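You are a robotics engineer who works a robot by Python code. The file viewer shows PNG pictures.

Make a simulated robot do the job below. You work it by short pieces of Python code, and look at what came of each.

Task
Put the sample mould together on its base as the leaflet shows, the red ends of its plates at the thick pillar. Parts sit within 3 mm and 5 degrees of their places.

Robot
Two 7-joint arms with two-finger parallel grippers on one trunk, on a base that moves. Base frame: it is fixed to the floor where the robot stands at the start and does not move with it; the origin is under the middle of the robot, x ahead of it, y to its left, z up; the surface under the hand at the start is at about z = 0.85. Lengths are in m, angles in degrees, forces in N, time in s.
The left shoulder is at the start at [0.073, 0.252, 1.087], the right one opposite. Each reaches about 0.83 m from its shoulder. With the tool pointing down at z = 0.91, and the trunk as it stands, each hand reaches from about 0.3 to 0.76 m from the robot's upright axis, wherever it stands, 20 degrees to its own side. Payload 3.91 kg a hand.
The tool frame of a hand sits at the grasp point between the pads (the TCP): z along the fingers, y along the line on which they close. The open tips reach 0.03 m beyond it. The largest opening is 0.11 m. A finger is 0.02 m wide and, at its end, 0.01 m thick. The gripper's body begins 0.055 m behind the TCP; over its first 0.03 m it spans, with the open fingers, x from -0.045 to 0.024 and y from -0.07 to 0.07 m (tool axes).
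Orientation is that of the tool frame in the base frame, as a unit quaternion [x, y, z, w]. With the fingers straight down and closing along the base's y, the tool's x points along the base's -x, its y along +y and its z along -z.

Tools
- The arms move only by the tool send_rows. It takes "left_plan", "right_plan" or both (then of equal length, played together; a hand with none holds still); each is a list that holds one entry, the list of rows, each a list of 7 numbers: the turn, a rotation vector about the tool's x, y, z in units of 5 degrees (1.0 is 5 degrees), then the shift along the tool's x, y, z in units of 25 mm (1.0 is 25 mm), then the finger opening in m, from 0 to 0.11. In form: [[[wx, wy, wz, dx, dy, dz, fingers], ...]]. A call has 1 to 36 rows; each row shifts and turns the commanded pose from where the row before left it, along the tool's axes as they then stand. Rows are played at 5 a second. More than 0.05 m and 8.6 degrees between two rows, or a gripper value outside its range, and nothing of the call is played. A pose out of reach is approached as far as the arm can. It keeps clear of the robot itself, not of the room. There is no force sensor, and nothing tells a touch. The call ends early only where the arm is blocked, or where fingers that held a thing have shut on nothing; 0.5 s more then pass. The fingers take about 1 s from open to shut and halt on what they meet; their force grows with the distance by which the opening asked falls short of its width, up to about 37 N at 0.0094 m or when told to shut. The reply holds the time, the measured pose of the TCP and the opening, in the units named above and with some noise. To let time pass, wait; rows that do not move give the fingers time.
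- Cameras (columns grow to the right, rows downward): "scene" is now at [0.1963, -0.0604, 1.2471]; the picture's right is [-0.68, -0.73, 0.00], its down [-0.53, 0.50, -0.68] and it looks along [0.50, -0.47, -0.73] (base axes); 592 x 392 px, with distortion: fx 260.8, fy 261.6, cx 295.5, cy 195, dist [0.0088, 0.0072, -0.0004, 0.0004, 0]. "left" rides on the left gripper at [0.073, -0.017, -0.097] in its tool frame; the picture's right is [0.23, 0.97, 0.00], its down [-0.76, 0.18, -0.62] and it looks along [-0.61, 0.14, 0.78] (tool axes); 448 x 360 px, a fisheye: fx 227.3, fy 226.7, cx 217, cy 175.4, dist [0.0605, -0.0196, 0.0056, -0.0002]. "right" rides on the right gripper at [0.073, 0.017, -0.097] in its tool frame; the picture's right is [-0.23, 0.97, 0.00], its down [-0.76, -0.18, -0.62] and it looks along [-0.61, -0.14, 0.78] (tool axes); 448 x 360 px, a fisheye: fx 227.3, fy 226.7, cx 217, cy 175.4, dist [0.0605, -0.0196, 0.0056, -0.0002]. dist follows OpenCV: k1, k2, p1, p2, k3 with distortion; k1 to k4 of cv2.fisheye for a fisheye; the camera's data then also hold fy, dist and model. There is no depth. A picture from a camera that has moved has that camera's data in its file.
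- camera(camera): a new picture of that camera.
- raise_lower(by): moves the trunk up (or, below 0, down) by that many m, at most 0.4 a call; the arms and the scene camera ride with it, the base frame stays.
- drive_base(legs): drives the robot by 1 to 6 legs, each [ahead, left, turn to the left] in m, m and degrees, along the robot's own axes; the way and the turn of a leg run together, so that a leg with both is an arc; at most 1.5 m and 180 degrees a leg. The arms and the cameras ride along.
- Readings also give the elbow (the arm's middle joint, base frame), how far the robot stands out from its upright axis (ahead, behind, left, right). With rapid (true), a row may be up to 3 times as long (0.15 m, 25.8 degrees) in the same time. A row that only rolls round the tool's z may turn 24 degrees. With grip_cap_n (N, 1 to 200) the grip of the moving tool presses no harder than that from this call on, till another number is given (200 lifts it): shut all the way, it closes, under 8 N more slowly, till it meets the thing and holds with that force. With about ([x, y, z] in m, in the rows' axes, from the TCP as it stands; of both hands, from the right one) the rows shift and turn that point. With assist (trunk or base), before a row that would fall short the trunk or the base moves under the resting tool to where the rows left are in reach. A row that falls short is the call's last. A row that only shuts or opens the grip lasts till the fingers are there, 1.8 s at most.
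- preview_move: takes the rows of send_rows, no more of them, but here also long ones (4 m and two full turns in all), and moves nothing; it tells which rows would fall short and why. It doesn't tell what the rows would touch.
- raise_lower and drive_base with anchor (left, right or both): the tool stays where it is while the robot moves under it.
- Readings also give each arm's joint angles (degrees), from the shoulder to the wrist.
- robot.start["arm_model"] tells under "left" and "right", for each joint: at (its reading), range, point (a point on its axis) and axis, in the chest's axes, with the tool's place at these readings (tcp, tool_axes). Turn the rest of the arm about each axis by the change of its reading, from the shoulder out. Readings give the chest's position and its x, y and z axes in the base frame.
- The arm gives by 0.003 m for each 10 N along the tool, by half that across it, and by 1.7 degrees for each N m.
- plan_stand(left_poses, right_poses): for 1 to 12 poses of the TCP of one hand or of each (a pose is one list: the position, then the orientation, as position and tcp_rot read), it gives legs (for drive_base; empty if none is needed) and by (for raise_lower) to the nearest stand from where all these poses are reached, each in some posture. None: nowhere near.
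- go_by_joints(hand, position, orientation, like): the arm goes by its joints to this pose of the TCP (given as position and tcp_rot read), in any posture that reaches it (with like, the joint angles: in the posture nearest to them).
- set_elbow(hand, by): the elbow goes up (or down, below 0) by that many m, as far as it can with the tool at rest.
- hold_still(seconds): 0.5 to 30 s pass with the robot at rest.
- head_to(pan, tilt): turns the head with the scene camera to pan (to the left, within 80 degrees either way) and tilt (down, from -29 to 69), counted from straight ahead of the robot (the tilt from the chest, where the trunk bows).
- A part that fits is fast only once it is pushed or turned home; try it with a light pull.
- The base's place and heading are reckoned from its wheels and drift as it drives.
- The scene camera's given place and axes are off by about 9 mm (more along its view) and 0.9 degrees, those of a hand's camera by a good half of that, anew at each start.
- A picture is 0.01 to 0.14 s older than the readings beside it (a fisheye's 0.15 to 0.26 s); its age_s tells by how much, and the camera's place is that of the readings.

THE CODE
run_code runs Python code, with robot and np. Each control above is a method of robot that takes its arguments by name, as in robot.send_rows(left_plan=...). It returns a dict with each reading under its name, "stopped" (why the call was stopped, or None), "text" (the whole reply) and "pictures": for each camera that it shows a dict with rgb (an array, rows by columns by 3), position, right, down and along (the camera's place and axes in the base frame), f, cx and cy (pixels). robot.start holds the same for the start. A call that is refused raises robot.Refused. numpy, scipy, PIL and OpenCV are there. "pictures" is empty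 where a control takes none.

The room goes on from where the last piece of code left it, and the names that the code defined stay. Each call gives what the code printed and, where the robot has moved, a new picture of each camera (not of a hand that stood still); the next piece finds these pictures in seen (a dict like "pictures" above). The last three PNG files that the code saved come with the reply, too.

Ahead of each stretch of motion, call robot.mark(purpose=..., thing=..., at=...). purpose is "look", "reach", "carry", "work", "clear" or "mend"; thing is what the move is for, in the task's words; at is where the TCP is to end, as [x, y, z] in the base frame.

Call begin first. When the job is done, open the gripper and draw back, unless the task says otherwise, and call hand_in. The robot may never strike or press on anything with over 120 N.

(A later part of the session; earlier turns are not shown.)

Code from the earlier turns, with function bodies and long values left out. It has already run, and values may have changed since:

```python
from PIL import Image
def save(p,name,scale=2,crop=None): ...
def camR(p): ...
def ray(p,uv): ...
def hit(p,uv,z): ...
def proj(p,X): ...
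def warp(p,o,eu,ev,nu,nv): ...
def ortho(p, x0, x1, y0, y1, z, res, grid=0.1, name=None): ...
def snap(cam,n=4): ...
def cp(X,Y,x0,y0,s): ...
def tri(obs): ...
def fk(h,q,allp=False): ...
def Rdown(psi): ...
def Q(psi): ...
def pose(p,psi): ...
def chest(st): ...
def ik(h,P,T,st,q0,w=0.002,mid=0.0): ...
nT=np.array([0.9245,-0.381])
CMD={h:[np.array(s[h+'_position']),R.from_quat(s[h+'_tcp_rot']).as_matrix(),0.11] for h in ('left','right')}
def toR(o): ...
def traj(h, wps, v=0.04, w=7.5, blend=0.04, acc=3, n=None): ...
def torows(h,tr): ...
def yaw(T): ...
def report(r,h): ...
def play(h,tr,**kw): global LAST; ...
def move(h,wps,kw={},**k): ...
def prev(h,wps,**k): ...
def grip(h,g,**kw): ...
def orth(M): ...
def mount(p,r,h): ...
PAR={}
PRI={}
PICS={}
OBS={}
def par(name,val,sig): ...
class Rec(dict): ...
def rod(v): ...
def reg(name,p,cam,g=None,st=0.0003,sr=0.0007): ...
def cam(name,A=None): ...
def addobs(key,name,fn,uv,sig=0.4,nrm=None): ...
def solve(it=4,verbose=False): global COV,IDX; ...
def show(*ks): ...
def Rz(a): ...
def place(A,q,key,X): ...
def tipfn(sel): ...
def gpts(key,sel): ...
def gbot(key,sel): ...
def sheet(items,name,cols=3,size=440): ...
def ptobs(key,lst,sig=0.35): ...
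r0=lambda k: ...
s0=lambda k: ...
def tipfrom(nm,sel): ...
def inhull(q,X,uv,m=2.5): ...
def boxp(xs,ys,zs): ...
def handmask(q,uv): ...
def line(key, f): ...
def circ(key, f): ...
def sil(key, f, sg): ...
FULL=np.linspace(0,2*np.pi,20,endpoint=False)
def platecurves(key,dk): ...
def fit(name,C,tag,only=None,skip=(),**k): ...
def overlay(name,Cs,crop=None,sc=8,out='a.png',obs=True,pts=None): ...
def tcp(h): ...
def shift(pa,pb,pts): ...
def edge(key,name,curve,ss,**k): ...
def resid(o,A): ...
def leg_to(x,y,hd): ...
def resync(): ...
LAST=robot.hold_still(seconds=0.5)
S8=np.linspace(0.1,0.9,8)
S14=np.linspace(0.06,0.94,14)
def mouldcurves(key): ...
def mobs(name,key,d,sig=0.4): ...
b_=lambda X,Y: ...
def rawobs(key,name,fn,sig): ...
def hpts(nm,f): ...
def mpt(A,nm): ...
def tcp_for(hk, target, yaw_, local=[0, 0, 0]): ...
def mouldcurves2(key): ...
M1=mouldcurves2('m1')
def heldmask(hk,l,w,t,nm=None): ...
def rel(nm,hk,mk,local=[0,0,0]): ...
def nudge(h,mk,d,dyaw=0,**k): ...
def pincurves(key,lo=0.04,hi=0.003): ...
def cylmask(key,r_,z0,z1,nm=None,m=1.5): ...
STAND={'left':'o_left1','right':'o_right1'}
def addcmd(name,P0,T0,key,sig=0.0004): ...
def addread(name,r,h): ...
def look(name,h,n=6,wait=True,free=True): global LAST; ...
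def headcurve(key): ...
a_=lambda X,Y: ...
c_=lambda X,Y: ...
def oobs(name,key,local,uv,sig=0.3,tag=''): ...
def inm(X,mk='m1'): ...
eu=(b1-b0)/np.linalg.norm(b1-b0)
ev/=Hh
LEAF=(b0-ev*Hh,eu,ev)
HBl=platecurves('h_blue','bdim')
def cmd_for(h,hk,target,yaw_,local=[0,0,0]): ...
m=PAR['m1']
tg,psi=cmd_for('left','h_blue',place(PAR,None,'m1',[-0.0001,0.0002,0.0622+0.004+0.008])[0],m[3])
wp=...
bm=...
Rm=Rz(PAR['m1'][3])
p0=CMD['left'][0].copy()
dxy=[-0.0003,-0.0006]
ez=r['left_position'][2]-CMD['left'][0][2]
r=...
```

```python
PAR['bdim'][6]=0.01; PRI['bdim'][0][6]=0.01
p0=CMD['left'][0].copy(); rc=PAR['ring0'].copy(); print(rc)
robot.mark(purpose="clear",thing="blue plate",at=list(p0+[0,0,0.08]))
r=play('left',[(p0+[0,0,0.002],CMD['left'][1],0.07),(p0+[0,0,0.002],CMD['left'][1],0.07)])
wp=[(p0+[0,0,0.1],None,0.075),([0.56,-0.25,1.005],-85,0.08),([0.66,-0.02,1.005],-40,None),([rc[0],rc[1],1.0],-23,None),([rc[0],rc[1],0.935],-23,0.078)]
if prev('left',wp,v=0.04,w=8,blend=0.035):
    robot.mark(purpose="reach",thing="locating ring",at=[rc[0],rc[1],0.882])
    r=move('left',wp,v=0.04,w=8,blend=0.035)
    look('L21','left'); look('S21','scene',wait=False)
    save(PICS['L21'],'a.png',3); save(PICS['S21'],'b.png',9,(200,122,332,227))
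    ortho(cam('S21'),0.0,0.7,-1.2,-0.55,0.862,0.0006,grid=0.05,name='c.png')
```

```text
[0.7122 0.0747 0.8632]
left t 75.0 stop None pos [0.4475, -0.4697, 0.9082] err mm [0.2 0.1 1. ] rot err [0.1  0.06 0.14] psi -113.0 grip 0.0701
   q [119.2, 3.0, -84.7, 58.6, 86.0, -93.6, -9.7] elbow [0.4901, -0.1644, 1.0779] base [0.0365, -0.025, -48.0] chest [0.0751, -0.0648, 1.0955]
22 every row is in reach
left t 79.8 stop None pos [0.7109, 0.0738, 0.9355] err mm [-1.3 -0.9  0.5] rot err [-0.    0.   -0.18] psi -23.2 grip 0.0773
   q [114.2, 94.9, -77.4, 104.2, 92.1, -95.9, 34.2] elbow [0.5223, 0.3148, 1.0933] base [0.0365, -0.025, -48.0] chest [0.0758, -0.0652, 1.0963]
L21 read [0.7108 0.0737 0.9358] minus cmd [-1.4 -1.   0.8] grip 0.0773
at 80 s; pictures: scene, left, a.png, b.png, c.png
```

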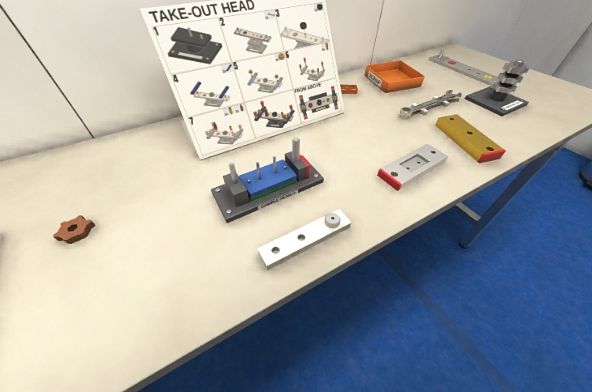

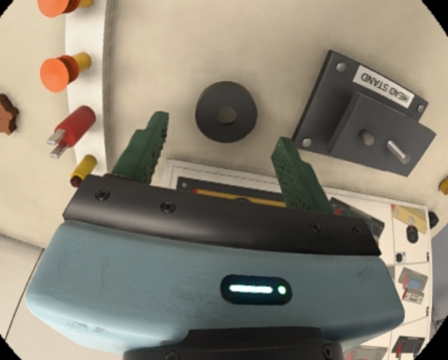

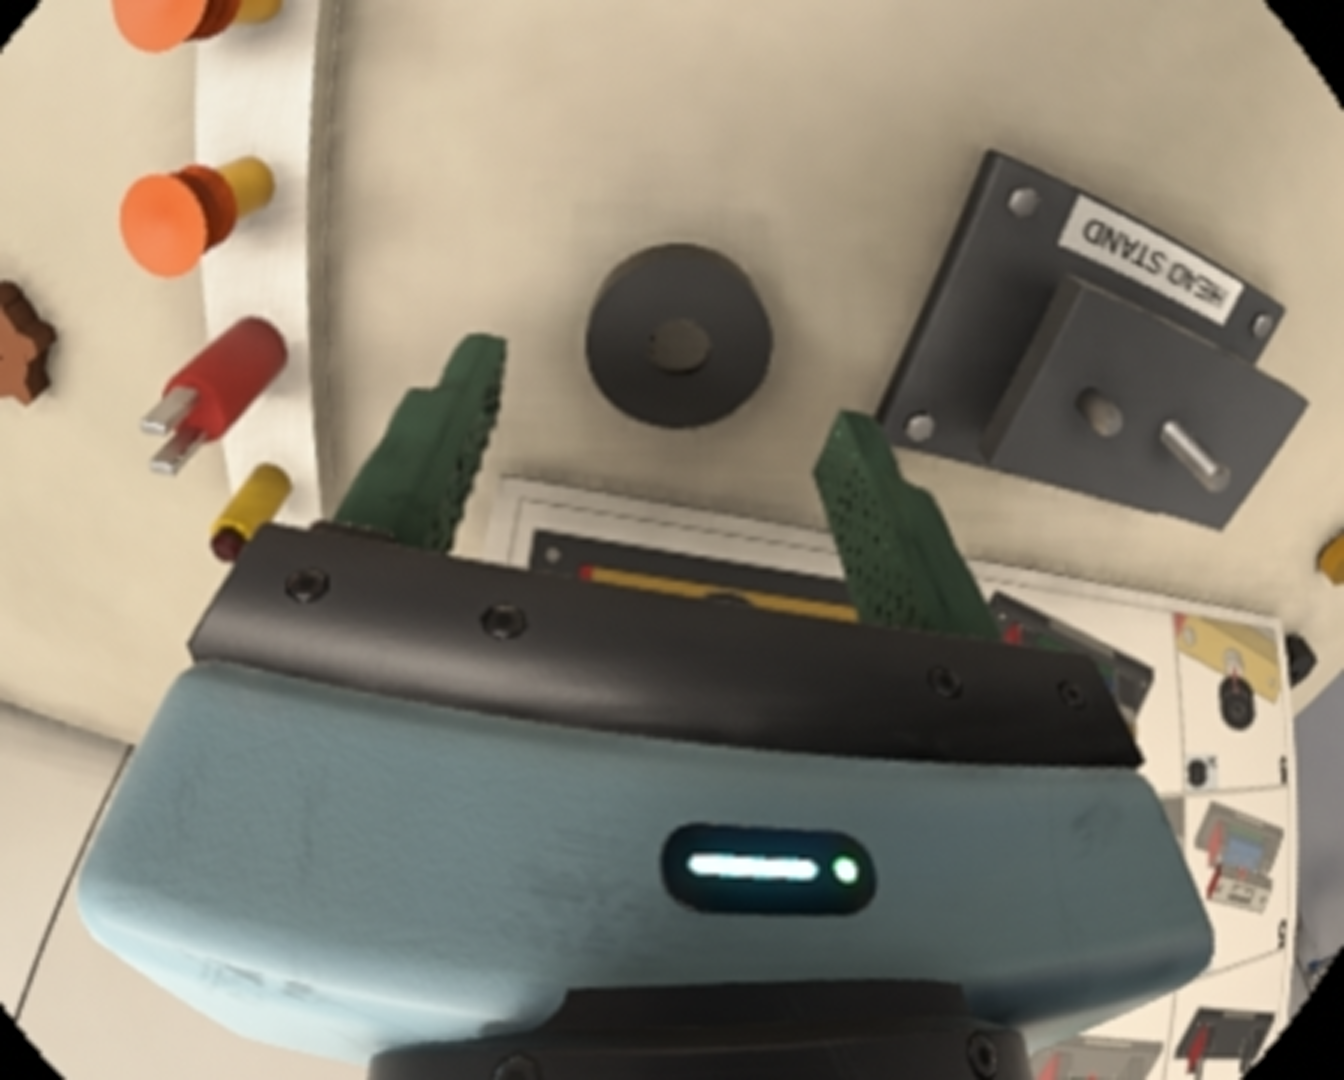

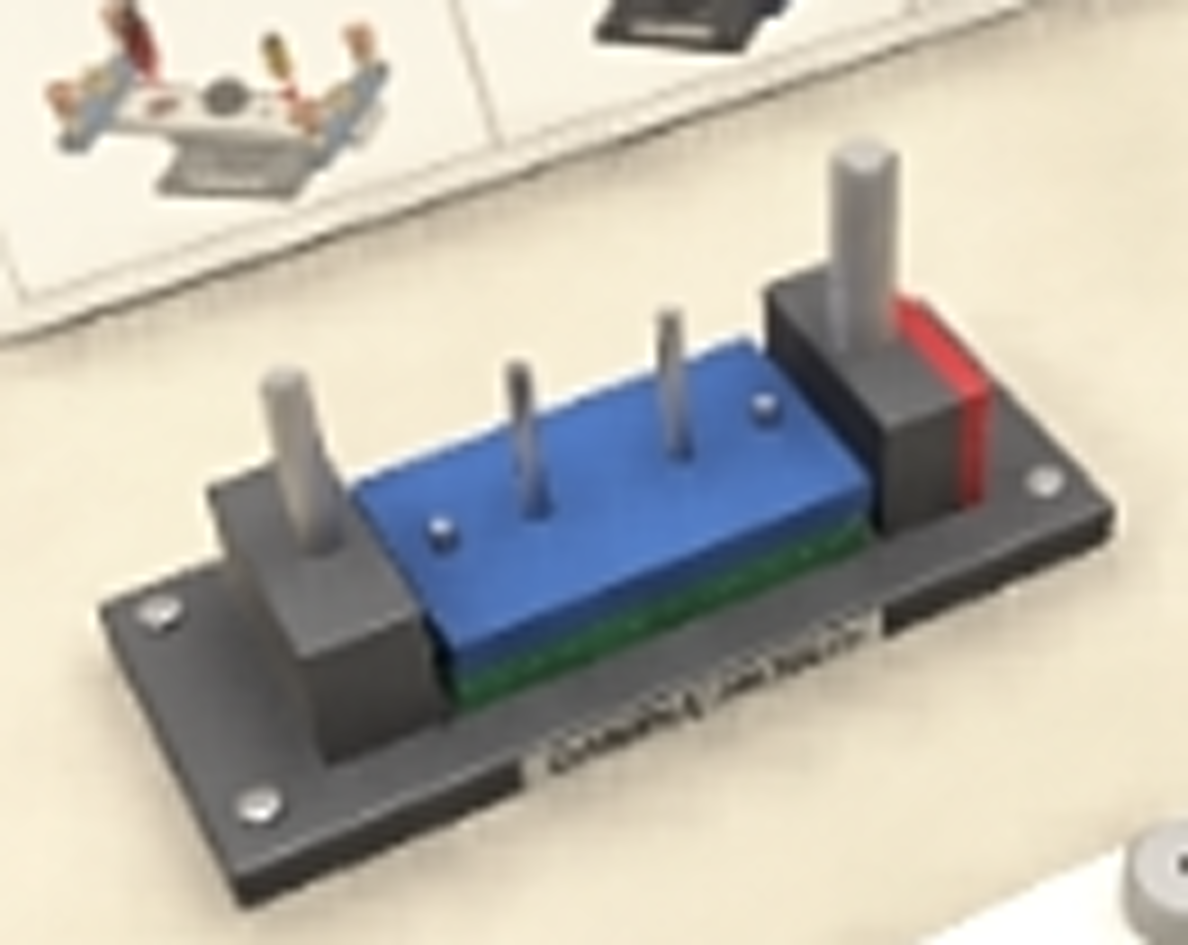

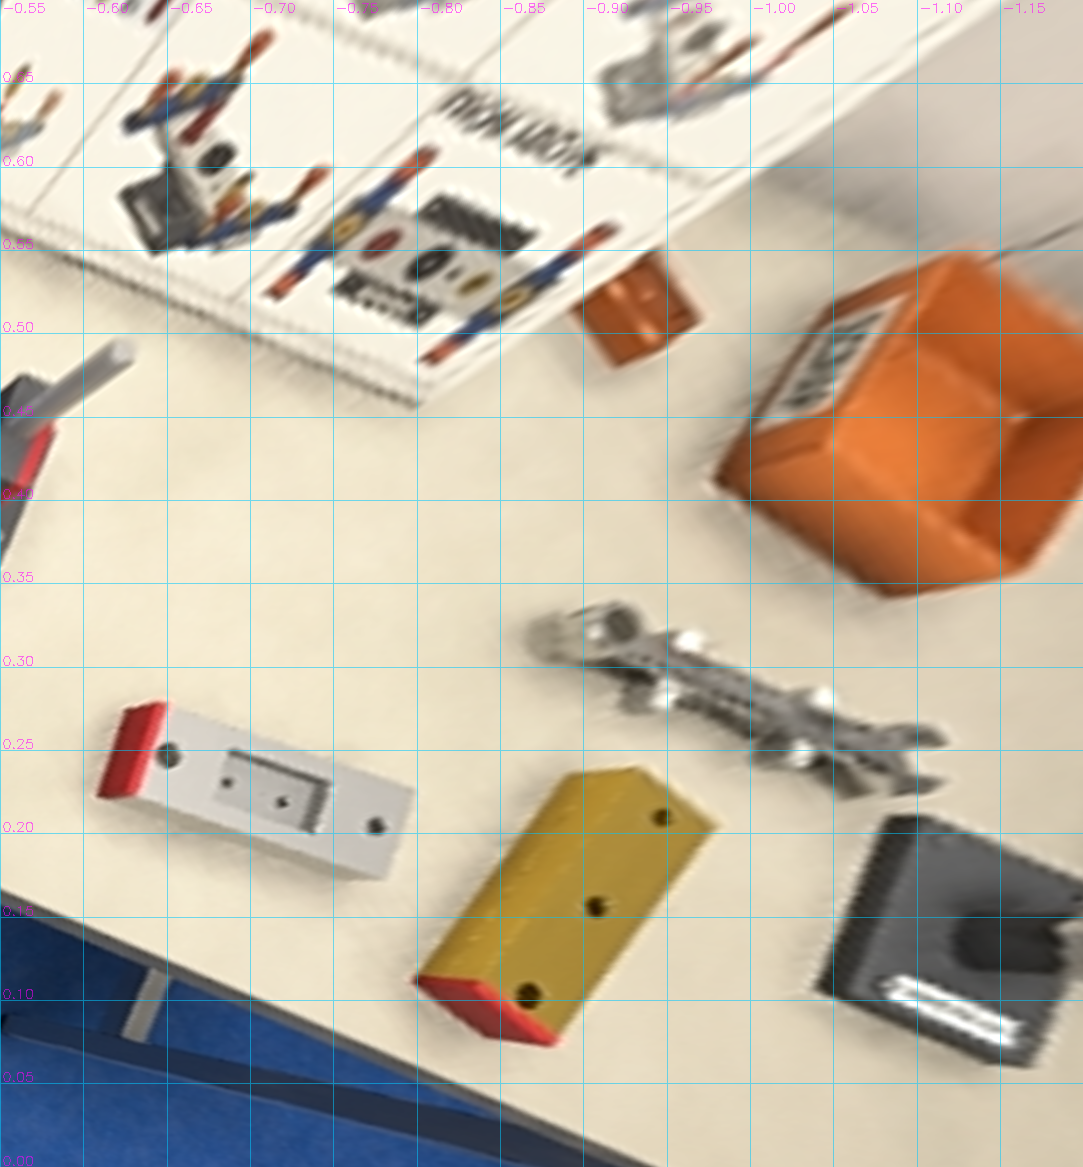

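```python
par('ring',PAR['ring0']-[0,0,0.001],[0.01,0.01,0.001]); par('rd',[0.027,0.009,0.017],0.004)
F32=np.linspace(0,2*np.pi,32,endpoint=False)
def ringcurves(key): return {'o':(circ(key,lambda A:(0,0,0,A['rd'][0])),F32),'i':(circ(key,lambda A:(0,0,0,A['rd'][1])),F32),'b':(circ(key,lambda A:(0,0,-A['rd'][2],A['rd'][0])),F32)}
def arcs(nm,key,C,tag,rng,minc=8,mask=None):
    q=cam(nm); X=place(PAR,q,key,[[0,0,0],[1,0,0],[0,1,0]]); v=q['position']-X[0]; a=np.arctan2(v@(X[2]-X[0]),v@(X[1]-X[0]))
    edge(tag+'o',nm,C['o'][0],a+np.pi+np.linspace(-1.7,1.7,24),rng=rng,minc=minc,mask=mask)
    edge(tag+'b',nm,C['b'][0],a+np.linspace(-0.9,0.9,12),rng=rng,minc=minc,mask=mask)
RC=ringcurves('ring'); oobs('L21','ring',[0,0,0],[cp(679,348,0,0,3)],1.0); solve(2)
for rg in (3,1.5):
    arcs('L21','ring',RC,'r',rg); fit('L21',RC,'r',only=('i',),rng=rg,minc=2); solve(2)
show('ring','rd'); q=cam('L21'); d=q['T'].T@(PAR['ring']-q['P']); print('ring in tool',d)
overlay('L21',[RC])
Image.fromarray(warp(q,LEAF[0],eu*0.0003,ev*0.0003,700,1100)).save('b.png')
```

```text
ring [0.7139 0.0778 0.8622] +- [0.0007 0.0004 0.001 ]
rd [0.0272 0.0078 0.01  ] +- [0.0002 0.0001 0.0009]
ring in tool [-0.0009  0.004   0.0734]
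L21 crop (184, 70, 267, 152) 12
at 80 s; pictures: a.png, b.png
```

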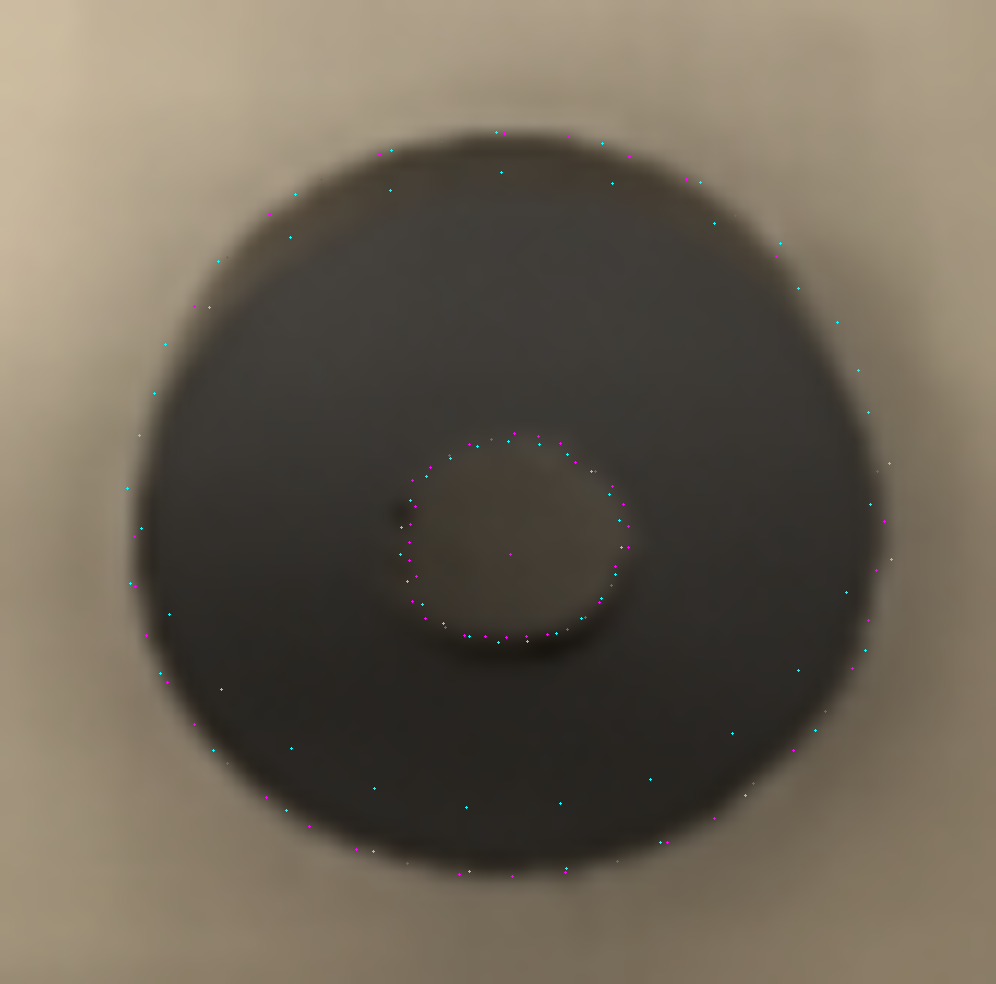

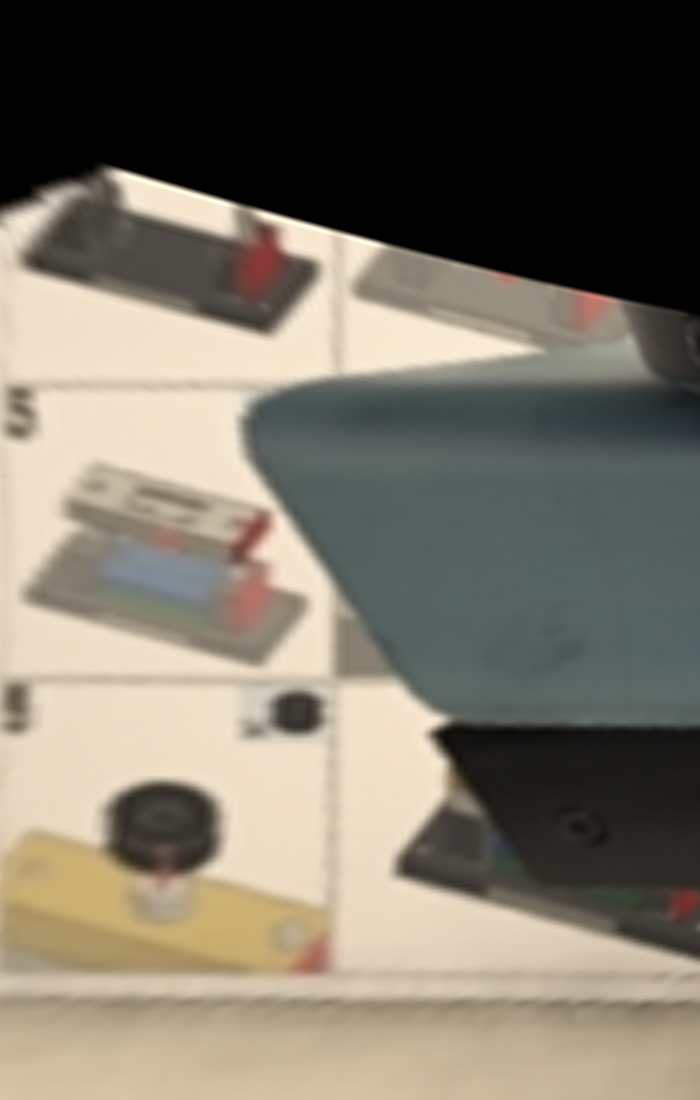

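```python
del OBS[('L21','ri')]; del OBS[('L21','ringo')]
par('ringS0',PAR['ring0'].copy(),0.01); RC0=ringcurves('ringS0'); PAR['rd'][2]=0.016; PAR['ring'][:2]+=0.0005*nT
rawobs('ringz','L21',lambda A,q:A['ring'][2]-A['ringS0'][2],0.001)
for rg in (2,1.5):
    for nm in ('L0','L1','S1','S3','S0'): arcs(nm,'ringS0',RC0,'r',rg)
    arcs('L21','ring',RC,'r',rg); solve(2)
show('ring','rd','ringS0'); q=cam('L21'); d=q['T'].T@(PAR['ring']-q['P']); print('ring in tool',d)
tg=CMD['left'][0]+CMD['left'][1]@[d[0],d[1]-0.0002,d[2]-0.0215]
r=move('left',[(tg+[0,0,0.025],None,0.072),(tg,None,0.07)],v=0.018)
r=grip('left',0.04)
if 0.05<r['left_grip_width']<0.057:
    robot.mark(purpose="carry",thing="locating ring",at=[tg[0]-0.05,tg[1]+0.02,1.03])
    r=move('left',[(tg+[0,0,0.07],None,None),([tg[0]-0.05,tg[1]+0.02,1.03],None,None)],v=0.035)
    look('L22','left')
    par('h_ring',[0,0.0002,-0.0215,0,0,0],[0.001,0.0005,0.001,1e-5,0.003,0.01]); HR=ringcurves('h_ring')
    for rg in (2.5,1.5):
        arcs('L22','h_ring',HR,'hr',rg); solve(2)
    show('h_ring','rd'); overlay('L22',[HR])
```

```text
ring [0.715  0.0775 0.8622] +- [0.0006 0.0004 0.0008]
rd [0.0268 0.009  0.016 ] +- [0.0001 0.004  0.0004]
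ringS0 [0.7136 0.0753 0.8624] +- [0.0011 0.0006 0.001 ]
ring in tool [-0.002   0.0041  0.0734]
left t 81.6 stop None pos [0.7165, 0.078, 0.8838] err mm [0.9 0.4 0.7] rot err [-0.    0.   -0.18] psi -23.2 grip 0.0712
   q [109.0, 95.2, -81.6, 103.6, 90.3, -86.8, 33.3] elbow [0.5193, 0.3178, 1.0886] base [0.0365, -0.025, -48.0] chest [0.0759, -0.0653, 1.0963]
left t 82.4 stop None pos [0.7165, 0.078, 0.8839] err mm [0.9 0.4 0.8] rot err [-0.    0.   -0.18] psi -23.2 grip 0.0528
   q [109.0, 95.2, -81.5, 103.6, 90.3, -86.7, 33.2] elbow [0.523, 0.3149, 1.09] base [0.0365, -0.025, -48.0] chest [0.0758, -0.0653, 1.0963]
left t 84.2 stop None pos [0.6659, 0.0974, 1.0318] err mm [ 0.3 -0.2  1.8] rot err [-0.    0.   -0.18] psi -23.2 grip 0.0528
   q [117.2, 98.6, -62.8, 110.4, 99.3, -112.0, 38.5] elbow [0.5013, 0.3317, 1.1006] base [0.0365, -0.025, -48.0] chest [0.0759, -0.0652, 1.0963]
L22 read [0.6662 0.0973 1.0313] minus cmd [ 0.6 -0.3  1.3] grip 0.0528
h_ring [-0.0003  0.0001 -0.022  -0.     -0.0003  0.0023] +- [0.0004 0.0002 0.0006 0.     0.003  0.0094]
rd [0.0268 0.009  0.016 ] +- [0.0001 0.004  0.0004]
L22 crop (172, 86, 274, 185) 12
at 85 s; pictures: scene, left, a.png
```

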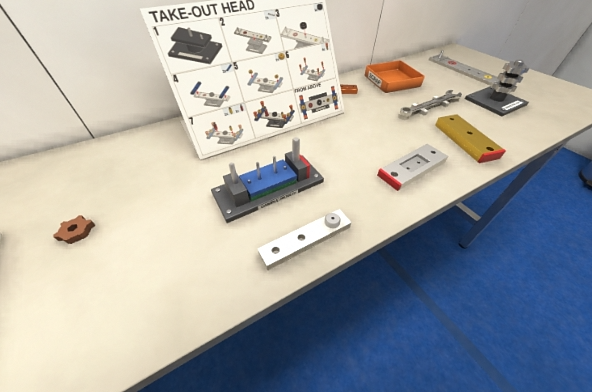

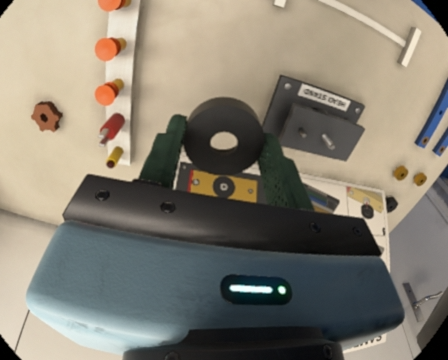

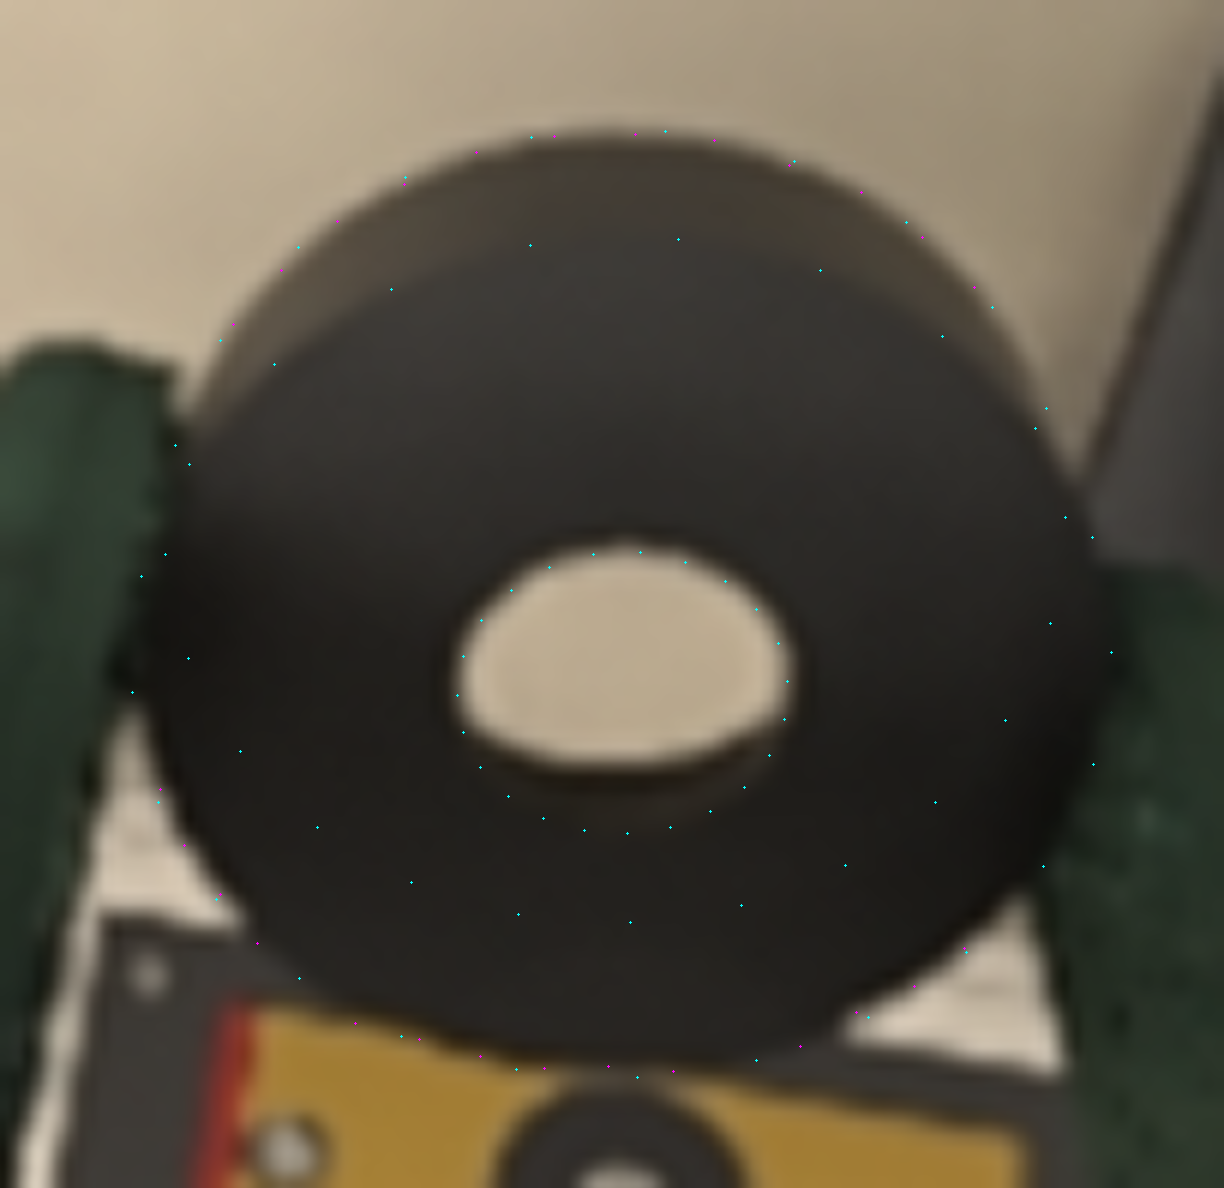

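```python
par('silver',[0.226,-0.713,0.862,np.radians(71)],1); par('silver0',[0.226,-0.713,0.862,np.radians(71)],1)
# hl, hw, r thick, r thin, pocket hl, pocket hw, pocket depth, pin hole r, thickness
par('sd',[0.082,0.029,0.0082,0.0057,0.032,0.018,0.006,0.0037,0.016],[0.002,0.001,0.001,0.001,0.003,0.003,0.003,0.001,0.004])
def rect(C,key,pre,f,ss=S14):
    for nm,(a,b) in {'far':((1,-1),(1,1)),'l':((1,1),(-1,1)),'near':((-1,1),(-1,-1)),'r':((-1,-1),(1,-1))}.items():
        C[pre+nm]=(line(key,lambda A,a=a,b=b:[np.array(f(A))*[a[0],a[1],1],np.array(f(A))*[b[0],b[1],1]]),ss)
def silvercurves(key):
    C={}; rect(C,key,'',lambda A:(A['sd'][0],A['sd'][1],0)); rect(C,key,'k',lambda A:(A['sd'][4],A['sd'][5],0),S8); rect(C,key,'b',lambda A:(A['sd'][0],A['sd'][1],-A['sd'][8]),S8)
    C['H+']=(circ(key,lambda A:(A['mp'][0],0,0,A['sd'][2])),FULL); C['H-']=(circ(key,lambda A:(-A['mp'][0],0,0,A['sd'][3])),FULL)
    for sg,t in ((1,'+'),(-1,'-')): C['p'+t]=(circ(key,lambda A,sg=sg:(sg*A['gdim'][3],0,-A['sd'][6],A['sd'][7])),FULL)
    return C
SC=silvercurves('silver'); SC0=silvercurves('silver0')
overlay('S21',[SC],out='a.png'); overlay('R0',[SC0],out='b.png')
st1=(np.array(LAST['chest position']),orth(np.array(LAST['chest axes']).T))
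q=LAST['right_joint angles']
for P,psi in [([0.08,-0.62,1.1],-80),([0.226,-0.713,0.98],-109),([0.226,-0.713,0.885],-109),([0.226,-0.713,1.0],-109),([0.3,-0.63,1.0],-170),([0.38,-0.55,1.0],-230),([0.4466,-0.47,1.0],-293),([0.4466,-0.47,0.93],-293)]:
    q,e,mg,el=ik('right',P,Rdown(psi),st1,q,mid=0.01); print(np.round(P,3),psi,q.round(0),round(e,4),round(mg),el)
print(CMD['right'],LAST['right_position'])
prev('right',[([0.226,-0.713,0.98],-109,0.08),([0.226,-0.713,0.885],None,None),([0.226,-0.713,1.0],None,None),([0.335,-0.59,1.0],-201,None),([0.4466,-0.47,1.0],-293,None),([0.4466,-0.47,0.93],None,None)],v=0.045,w=8)
```

```text
S21 crop (366, 133, 458, 200) 12
R0 crop (19, 50, 110, 103) 12
[ 0.08 -0.62  1.1 ] -80 [   2.  127.   42.   99.  -57.   92. -117.] 0.0 20 [-0.2066 -0.5083  1.2648]
[ 0.226 -0.713  0.98 ] -109 [-42. 143.  72.  64. -74.  90. -94.] 0.0001 4 [-0.0463 -0.5677  1.1638]
[ 0.226 -0.713  0.885] -109 [-48. 143.  67.  66. -75.  79. -93.] 0.0001 4 [-0.0446 -0.574   1.1277]
[ 0.226 -0.713  1.   ] -109 [-42. 144.  76.  63. -76.  93. -94.] 0.0001 3 [-0.045  -0.5671  1.1654]
[ 0.3  -0.63  1.  ] -170 [-48. 147.  90.  75. -83.  96. -16.] 0.0182 0 [-0.0205 -0.567   1.1415]
[ 0.38 -0.55  1.  ] -230 [-48. 147.  90.  88. -82.  88.  58.] 0.0803 0 [-0.0206 -0.5669  1.1421]
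[ 0.447 -0.47   1.   ] -293 [-48. 147.  90.  98. -82.  80. 130.] 0.1444 0 [-0.0205 -0.5669  1.1421]
[ 0.447 -0.47   0.93 ] -293 [-56. 147.  90.  99. -88.  77. 131.] 0.1408 0 [-0.0173 -0.5705  1.1026]
[array([-0.0602, -0.5123,  1.1757]), array([[-0.6704,  0.742 ,  0.001 ],
       [ 0.742 ,  0.6704, -0.0026],
       [-0.0026, -0.001 , -1.    ]]), 0.11] [-0.0601, -0.5122, 1.1758]
21 right hand would fall short: row 11, 12, 13, 14, 15, 16, 17, 18, 19, 20, 21 (row 11: joint 2 at its end (1 is at the shoulder); short by 0.022 m and 12.0 degrees; another posture of the arm reaches the last pose; with assist the robot looks for a place from which the rows are in reach)
at 85 s; pictures: scene, a.png, b.png
```

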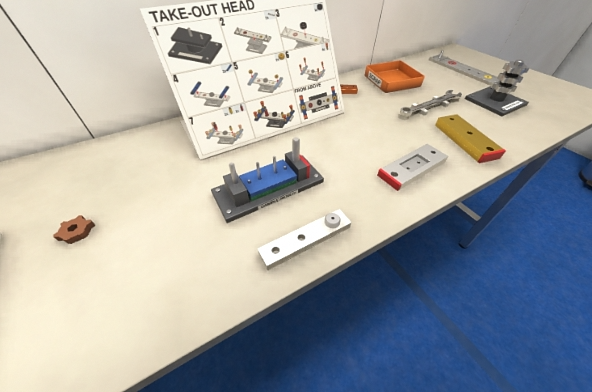

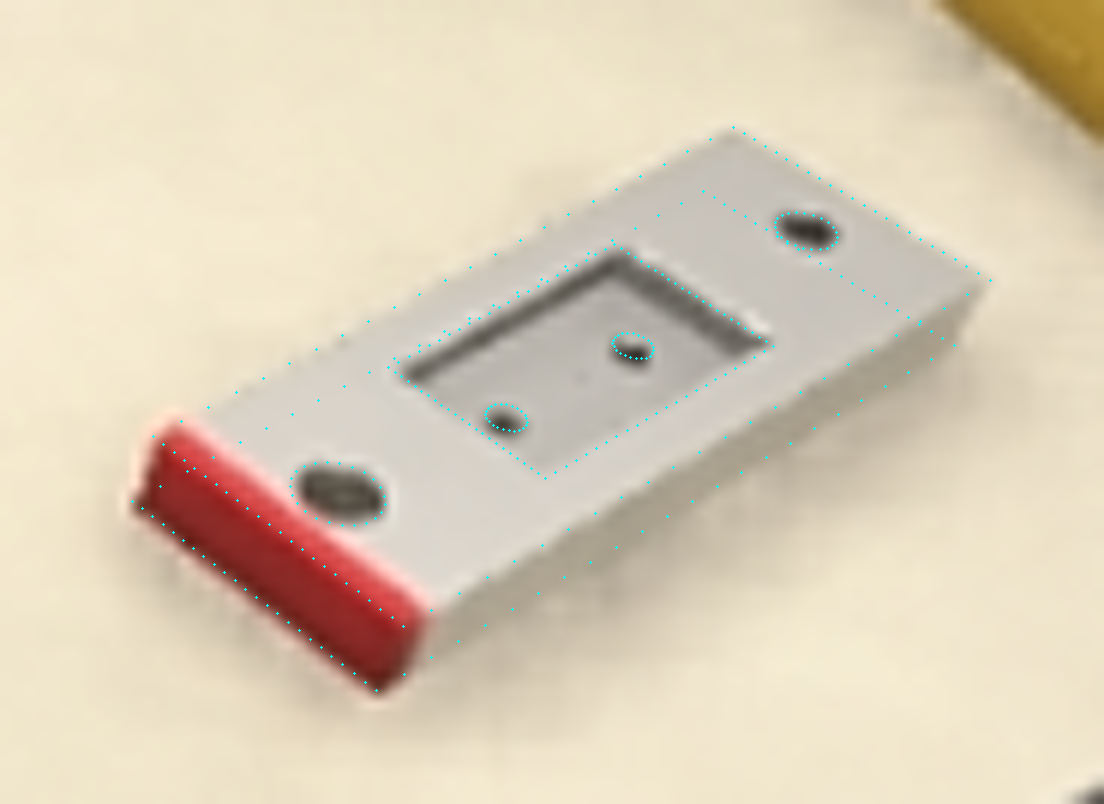

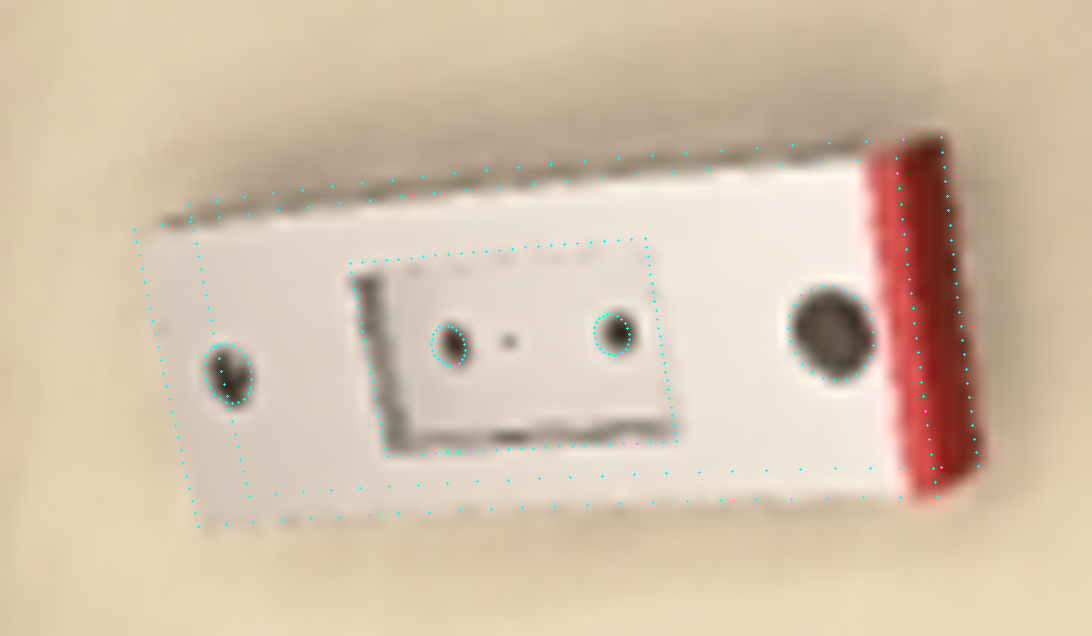

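```python
def spts(A): return [[A['mp'][0],0,0],[-A['mp'][0],0,0],[A['gdim'][3],0,-A['sd'][6]],[-A['gdim'][3],0,-A['sd'][6]]]
oobs('S21','silver',spts,[cp(*a,366,133,12) for a in [(341,493),(808,231),(504,422),(632,351)]])
oobs('R0','silver0',spts,[cp(*a,19,50,12) for a in [(833,333),(231,378),(619,333),(453,344)]])
oobs('R1','silver',lambda A:spts(A)[0::2],[cp(900,543,0,0,3),cp(850,566,0,0,3)],0.5)
c_=lambda X,Y:cp(X,Y,200,122,9)
mobs('S21','m1',{'s-r':c_(259,805),'s-l':c_(159,612),'s+r':c_(1046,481),'P+':c_(865,158),'P-':c_(284,377),'G-':c_(440,528),'G+':c_(764,402)},0.3)
rawobs('sz','S21',lambda A,q:A['silver'][2]-A['silver0'][2],0.001)
solve(3); show('silver','sd')
sv=PAR['silver'].copy(); psiS=np.degrees(sv[3])-180
qg,e,mg,el=ik('right',[sv[0],sv[1],0.99],Rdown(psiS),st1,[128,37,-90,64,-85,92,-94],mid=0.01); print(qg,e,mg,el)
q0=np.array(LAST['right_joint angles'])
for f in np.linspace(0,1,9):
    P,T,pts=fk('right',q0+f*(qg-q0),True); print((st1[0]+st1[1]@P).round(3),(st1[1]@T)[:,2].round(2),(st1[0]+st1[1]@pts[3]).round(2))
q=qg
for P,psi in [([0.226,-0.713,0.885],-109),([0.226,-0.713,1.0],-109),([0.3,-0.63,1.0],-170),([0.38,-0.55,1.0],-230),([0.4466,-0.47,1.0],-293),([0.4466,-0.47,0.93],-293)]:
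    q,e,mg,el=ik('right',P,Rdown(psi),st1,q,mid=0.01); print(np.round(P,3),psi,q.round(0),round(e,4),round(mg),el)
```

```text
silver [ 0.2262 -0.7129  0.8633  1.2401] +- [0.0007 0.0014 0.0014 0.0073]
sd [0.082  0.029  0.0082 0.0057 0.032  0.018  0.0074 0.0037 0.016 ] +- [0.002  0.001  0.001  0.001  0.003  0.003  0.0006 0.001  0.004 ]
[ 137.3618   36.7642 -104.296    63.4628  -76.2659   92.2938  -93.6154] 5.342939329493587e-06 22.706219911545276 [-0.0459 -0.5684  1.1606]
[-0.06  -0.512  1.175] [-0. -0. -1.] [-0.33 -0.45  1.22]
[-0.072 -0.561  1.144] [ 0.19  0.12 -0.97] [-0.34 -0.46  1.16]
[-0.063 -0.604  1.101] [ 0.34  0.23 -0.91] [-0.33 -0.48  1.11]
[-0.028 -0.637  1.053] [ 0.42  0.33 -0.85] [-0.31 -0.51  1.07]
[ 0.029 -0.657  1.011] [ 0.42  0.4  -0.81] [-0.26 -0.54  1.05]
[ 0.094 -0.666  0.98 ] [ 0.37  0.43 -0.83] [-0.21 -0.56  1.05]
[ 0.155 -0.671  0.962] [ 0.26  0.38 -0.89] [-0.15 -0.58  1.07]
[ 0.2   -0.684  0.962] [ 0.13  0.24 -0.96] [-0.09 -0.58  1.11]
[ 0.226 -0.713  0.99 ] [ 0. -0. -1.] [-0.05 -0.57  1.16]
[ 0.226 -0.713  0.885] -109 [ 128.   38. -107.   66.  -80.   82.  -92.] 0.0 33 [-0.0477 -0.5759  1.1148]
[ 0.226 -0.713  1.   ] -109 [ 141.   36. -110.   63.  -72.   91.  -95.] 0.0 24 [-0.0441 -0.5642  1.1755]
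[ 0.3  -0.63  1.  ] -170 [ 144.   26. -115.   69.  -65.   86.  -21.] 0.0 26 [ 0.0037 -0.544   1.1996]
[ 0.38 -0.55  1.  ] -230 [ 145.   12. -118.   63.  -58.   83.   46.] 0.0 25 [ 0.0758 -0.5021  1.2124]
[ 0.447 -0.47   1.   ] -293 [ 143.   -2. -114.   53.  -57.   85.  114.] 0.0 21 [ 0.1387 -0.4513  1.2013]
[ 0.447 -0.47   0.93 ] -293 [ 136.   -0. -113.   57.  -65.   80.  118.] 0.0 23 [ 0.1406 -0.4672  1.1608]
at 85 s; pictures: none, as the robot has not moved
```

```python
qg,e,mg,el=ik('right',[sv[0],sv[1],1.0],Rdown(psiS),st1,[115,37,-80,64,-95,98,-94],mid=0.01); print(qg,e,el)
robot.mark(purpose="reach",thing="silver plate",at=[sv[0],sv[1],0.884])
LAST=robot.go_by_joints(hand='right',position=[float(sv[0]),float(sv[1]),1.0],orientation=[float(a) for a in Q(psiS)],like=[float(a) for a in qg]); print(LAST['text'])
CMD['right'][0]=np.array([sv[0],sv[1],1.0]); CMD['right'][1]=Rdown(psiS)
par('o_right1',np.zeros(6),[0.0015]*3+[0.003]*3)
look('R2','right'); look('S22','scene',wait=False)
overlay('R2',[SC]); save(PICS['R2'],'b.png',3)
```

```text
[ 137.046    36.6472 -101.8114   62.7706  -77.5047   94.3085  -93.681 ] 9.664434642446465e-06 [-0.0449 -0.5682  1.1605]
time: 89.4
left_position: [0.6662, 0.0982, 1.0311]
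left_tcp_rot: [0.201, 0.98, 0.0, 0.0]
left_grip_width: 0.0528
left_joint angles: [119.9, 98.4, -65.0, 110.3, 99.0, -112.6, 38.6]
left_elbow: [0.5102, 0.3301, 1.099]
right_position: [0.2264, -0.7121, 1.0006]
right_tcp_rot: [0.814, 0.581, -0.002, -0.002]
right_grip_width: 0.1099
right_joint angles: [136.0, 36.4, -99.7, 62.1, -78.9, 95.5, -93.8]
right_elbow: [-0.0449, -0.5677, 1.1564]
trunk travel left (down, up): [-0.351, 0.163]
robot x, y, heading: [0.0365, -0.025, -48.0]
stands out: [0.705, 0.306, 0.646, 0.495]
chest position: [0.0755, -0.0652, 1.0963]
chest axes: [[0.5764, -0.6375, -0.5112], [0.7416, 0.6708, -0.0003], [0.3431, -0.379, 0.8595]]
head pan, tilt: [-4.9, 47.9]
R2 read [ 0.2263 -0.7122  1.0006] minus cmd [0.1 0.7 0.6] grip 0.1099
R2 crop (159, 0, 265, 168) 7
at 90 s; pictures: scene, right, a.png, b.png
```

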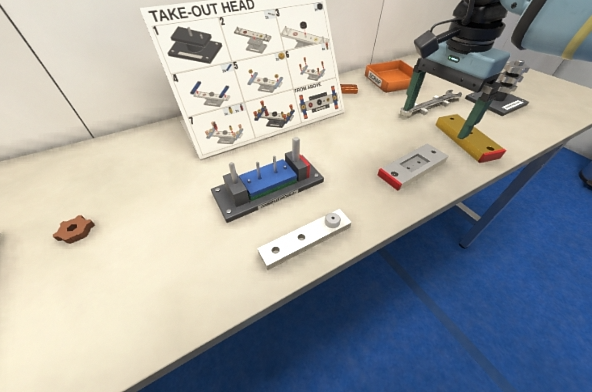

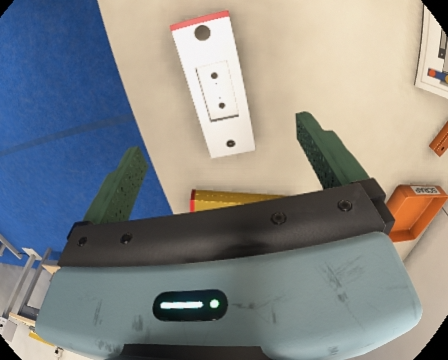

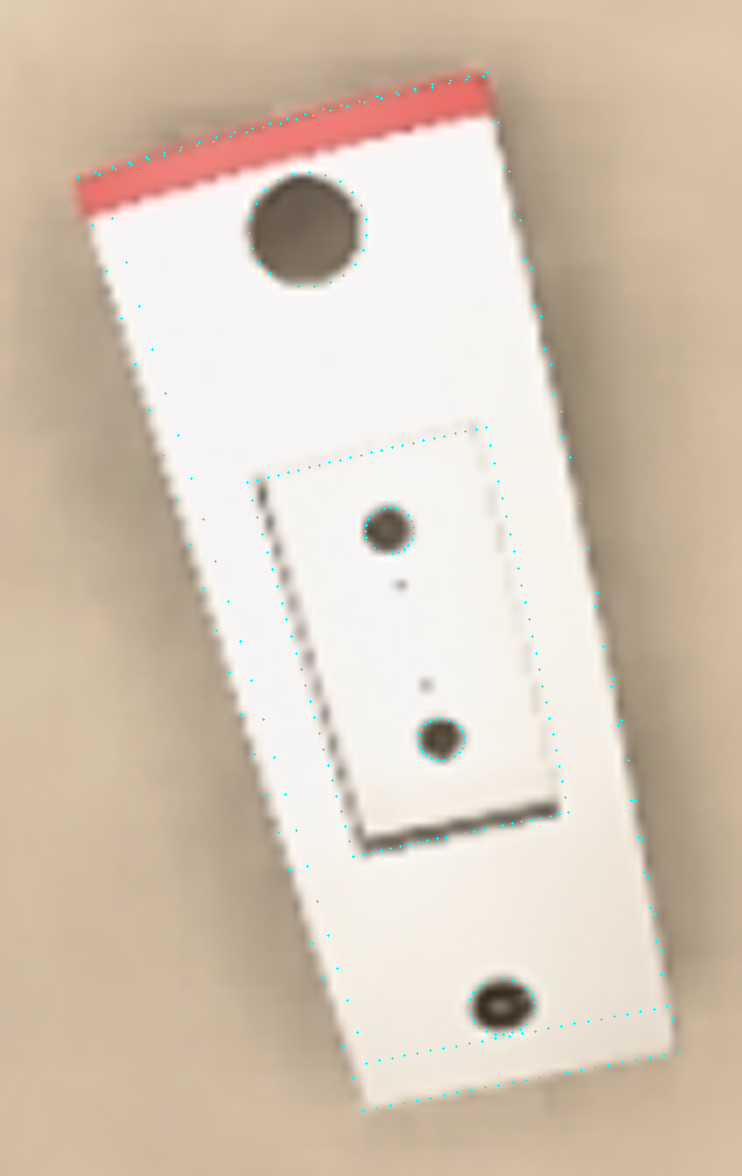

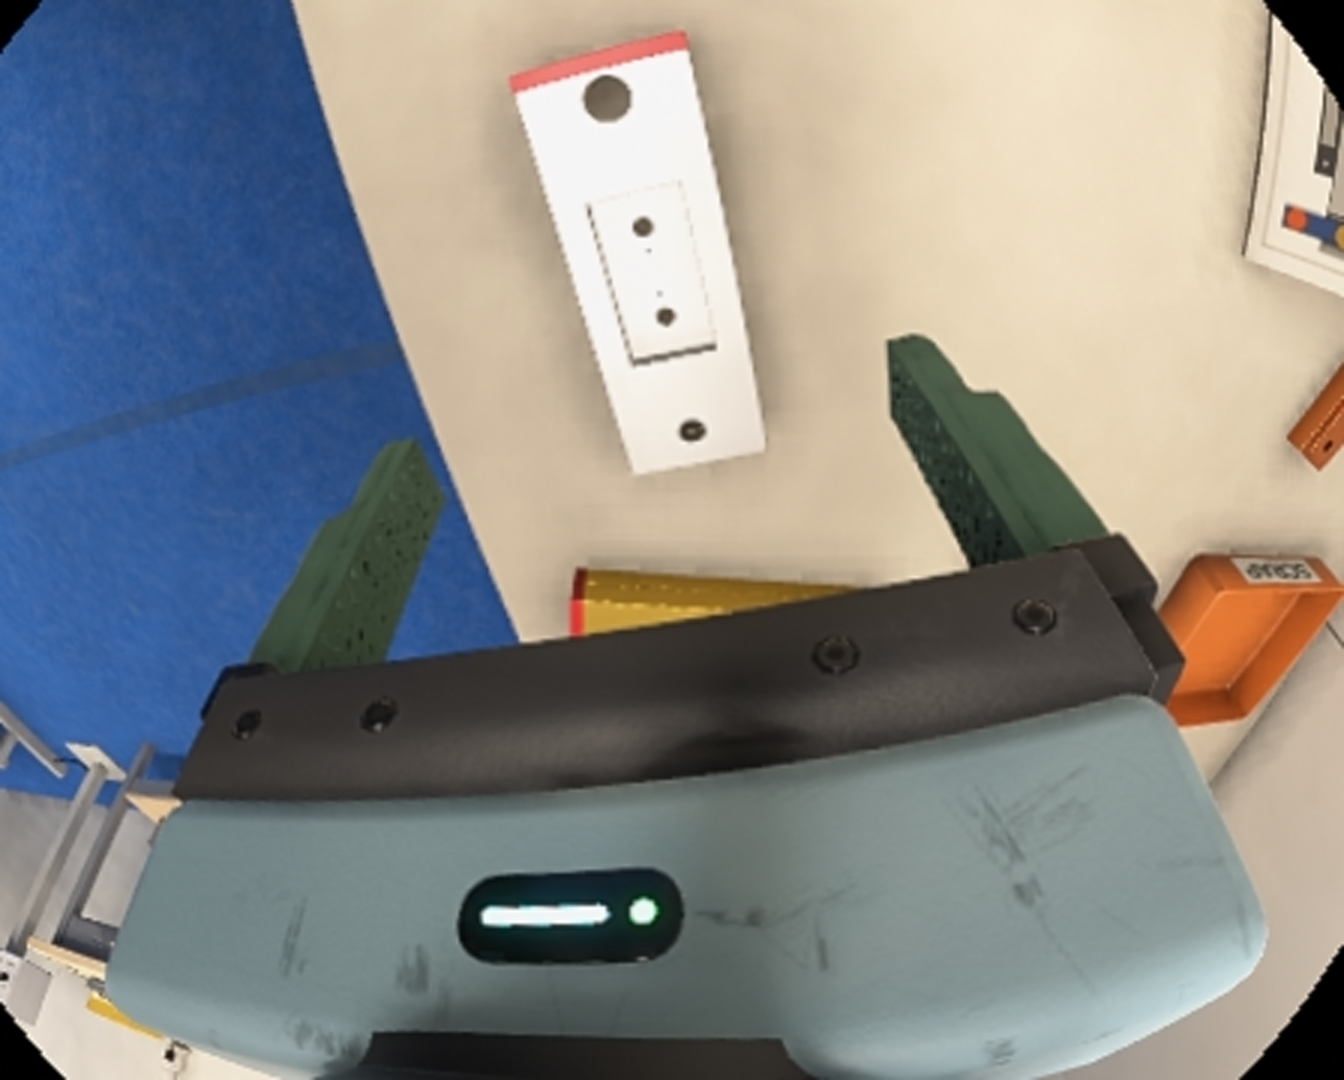

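```python
for rg in (2.5,1.5):
    fit('R2',SC,'s',only=('l','r','near','H+','H-','p+','p-'),rng=rg,minc=6); solve(2)
fit('S21',SC,'s',only=('bfar',),rng=1.5); fit('R0',SC0,'s',only=('bfar','H+','H-'),rng=1.5); solve(2)
show('silver','sd','c_right','o_right1'); q=cam('R2'); d=q['T'].T@(PAR['silver'][:3]-q['P']); dps=(np.degrees(PAR['silver'][3])-180-yaw(q['T'])); print(d,dps,q['T'][:,2])
tg=CMD['right'][0]+(PAR['silver'][:3]+[0,0,0.021]-q['P'])
Tn=rod(-PAR['o_right1'][3:])@Rdown(np.degrees(PAR['silver'][3])-180)
r=move('right',[(tg+[0,0,0.04],Tn,0.076),(tg,None,0.074)],v=0.028)
look('R3','right')
for rg in (3,1.5):
    fit('R3',SC,'s',only=('l','r','H+','p+','p-'),rng=rg,minc=6); solve(2)
q=cam('R3'); d=q['T'].T@(PAR['silver'][:3]-q['P']); dps=(np.degrees(PAR['silver'][3])-180-yaw(q['T'])); print(d,dps,q['T'][:,2]); solve(1,['R3'])
overlay('R3',[SC],crop=(130,0,310,215),sc=6)
```

```text
silver [ 0.2261 -0.7128  0.8634  1.2453] +- [0.0004 0.0006 0.0008 0.002 ]
sd [0.0818 0.0286 0.008  0.0054 0.032  0.018  0.0076 0.0037 0.0181] +- [0.0003 0.0001 0.0002 0.0002 0.003  0.003  0.0004 0.0002 0.0007]
c_right [-0.0042 -0.0077 -0.0016  0.0016  0.0011 -0.0062] +- [0.0018 0.0014 0.0012 0.0003 0.0005 0.0006]
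o_right1 [-0.      0.0003  0.0008  0.0005  0.0047 -0.0004] +- [0.0005 0.0006 0.0006 0.0012 0.0012 0.0012]
[-0.0001  0.0007  0.1375] 0.32150977899301836 [-0.0052  0.0005 -1.    ]
right t 91.7 stop None pos [0.2261, -0.7126, 0.8825] err mm [-0.   0.5 -1. ] rot err [ 0.    0.11 -0.34] psi -109.0 grip 0.0751
   q [125.0, 38.4, -100.8, 66.2, -83.5, 83.7, -91.8] elbow [-0.0476, -0.5768, 1.1005] base [0.0365, -0.025, -48.0] chest [0.0754, -0.0654, 1.0964]
R3 read [ 0.2262 -0.7124  0.8827] minus cmd [ 0.1  0.7 -0.8] grip 0.0751
[-0.0007 -0.0004  0.0194] 0.2518885449553636 [ 0.0027 -0.     -1.    ]
('R3', 'read') [ 0. -0.  0.  0.  0.  0.]
('R3', 'cmd') [ 0.  0. -0.  0. -0. -0.]
('R3', 'sl') n10 mean -0.01 rms 0.11
('R3', 'sr') n10 mean 0.09 rms 0.28
('R3', 'sH+') n20 mean 0.06 rms 0.14
('R3', 'sp+') n20 mean 0.00 rms 0.14
('R3', 'sp-') n20 mean 0.05 rms 0.14
at 92 s; pictures: scene, right, a.png
```

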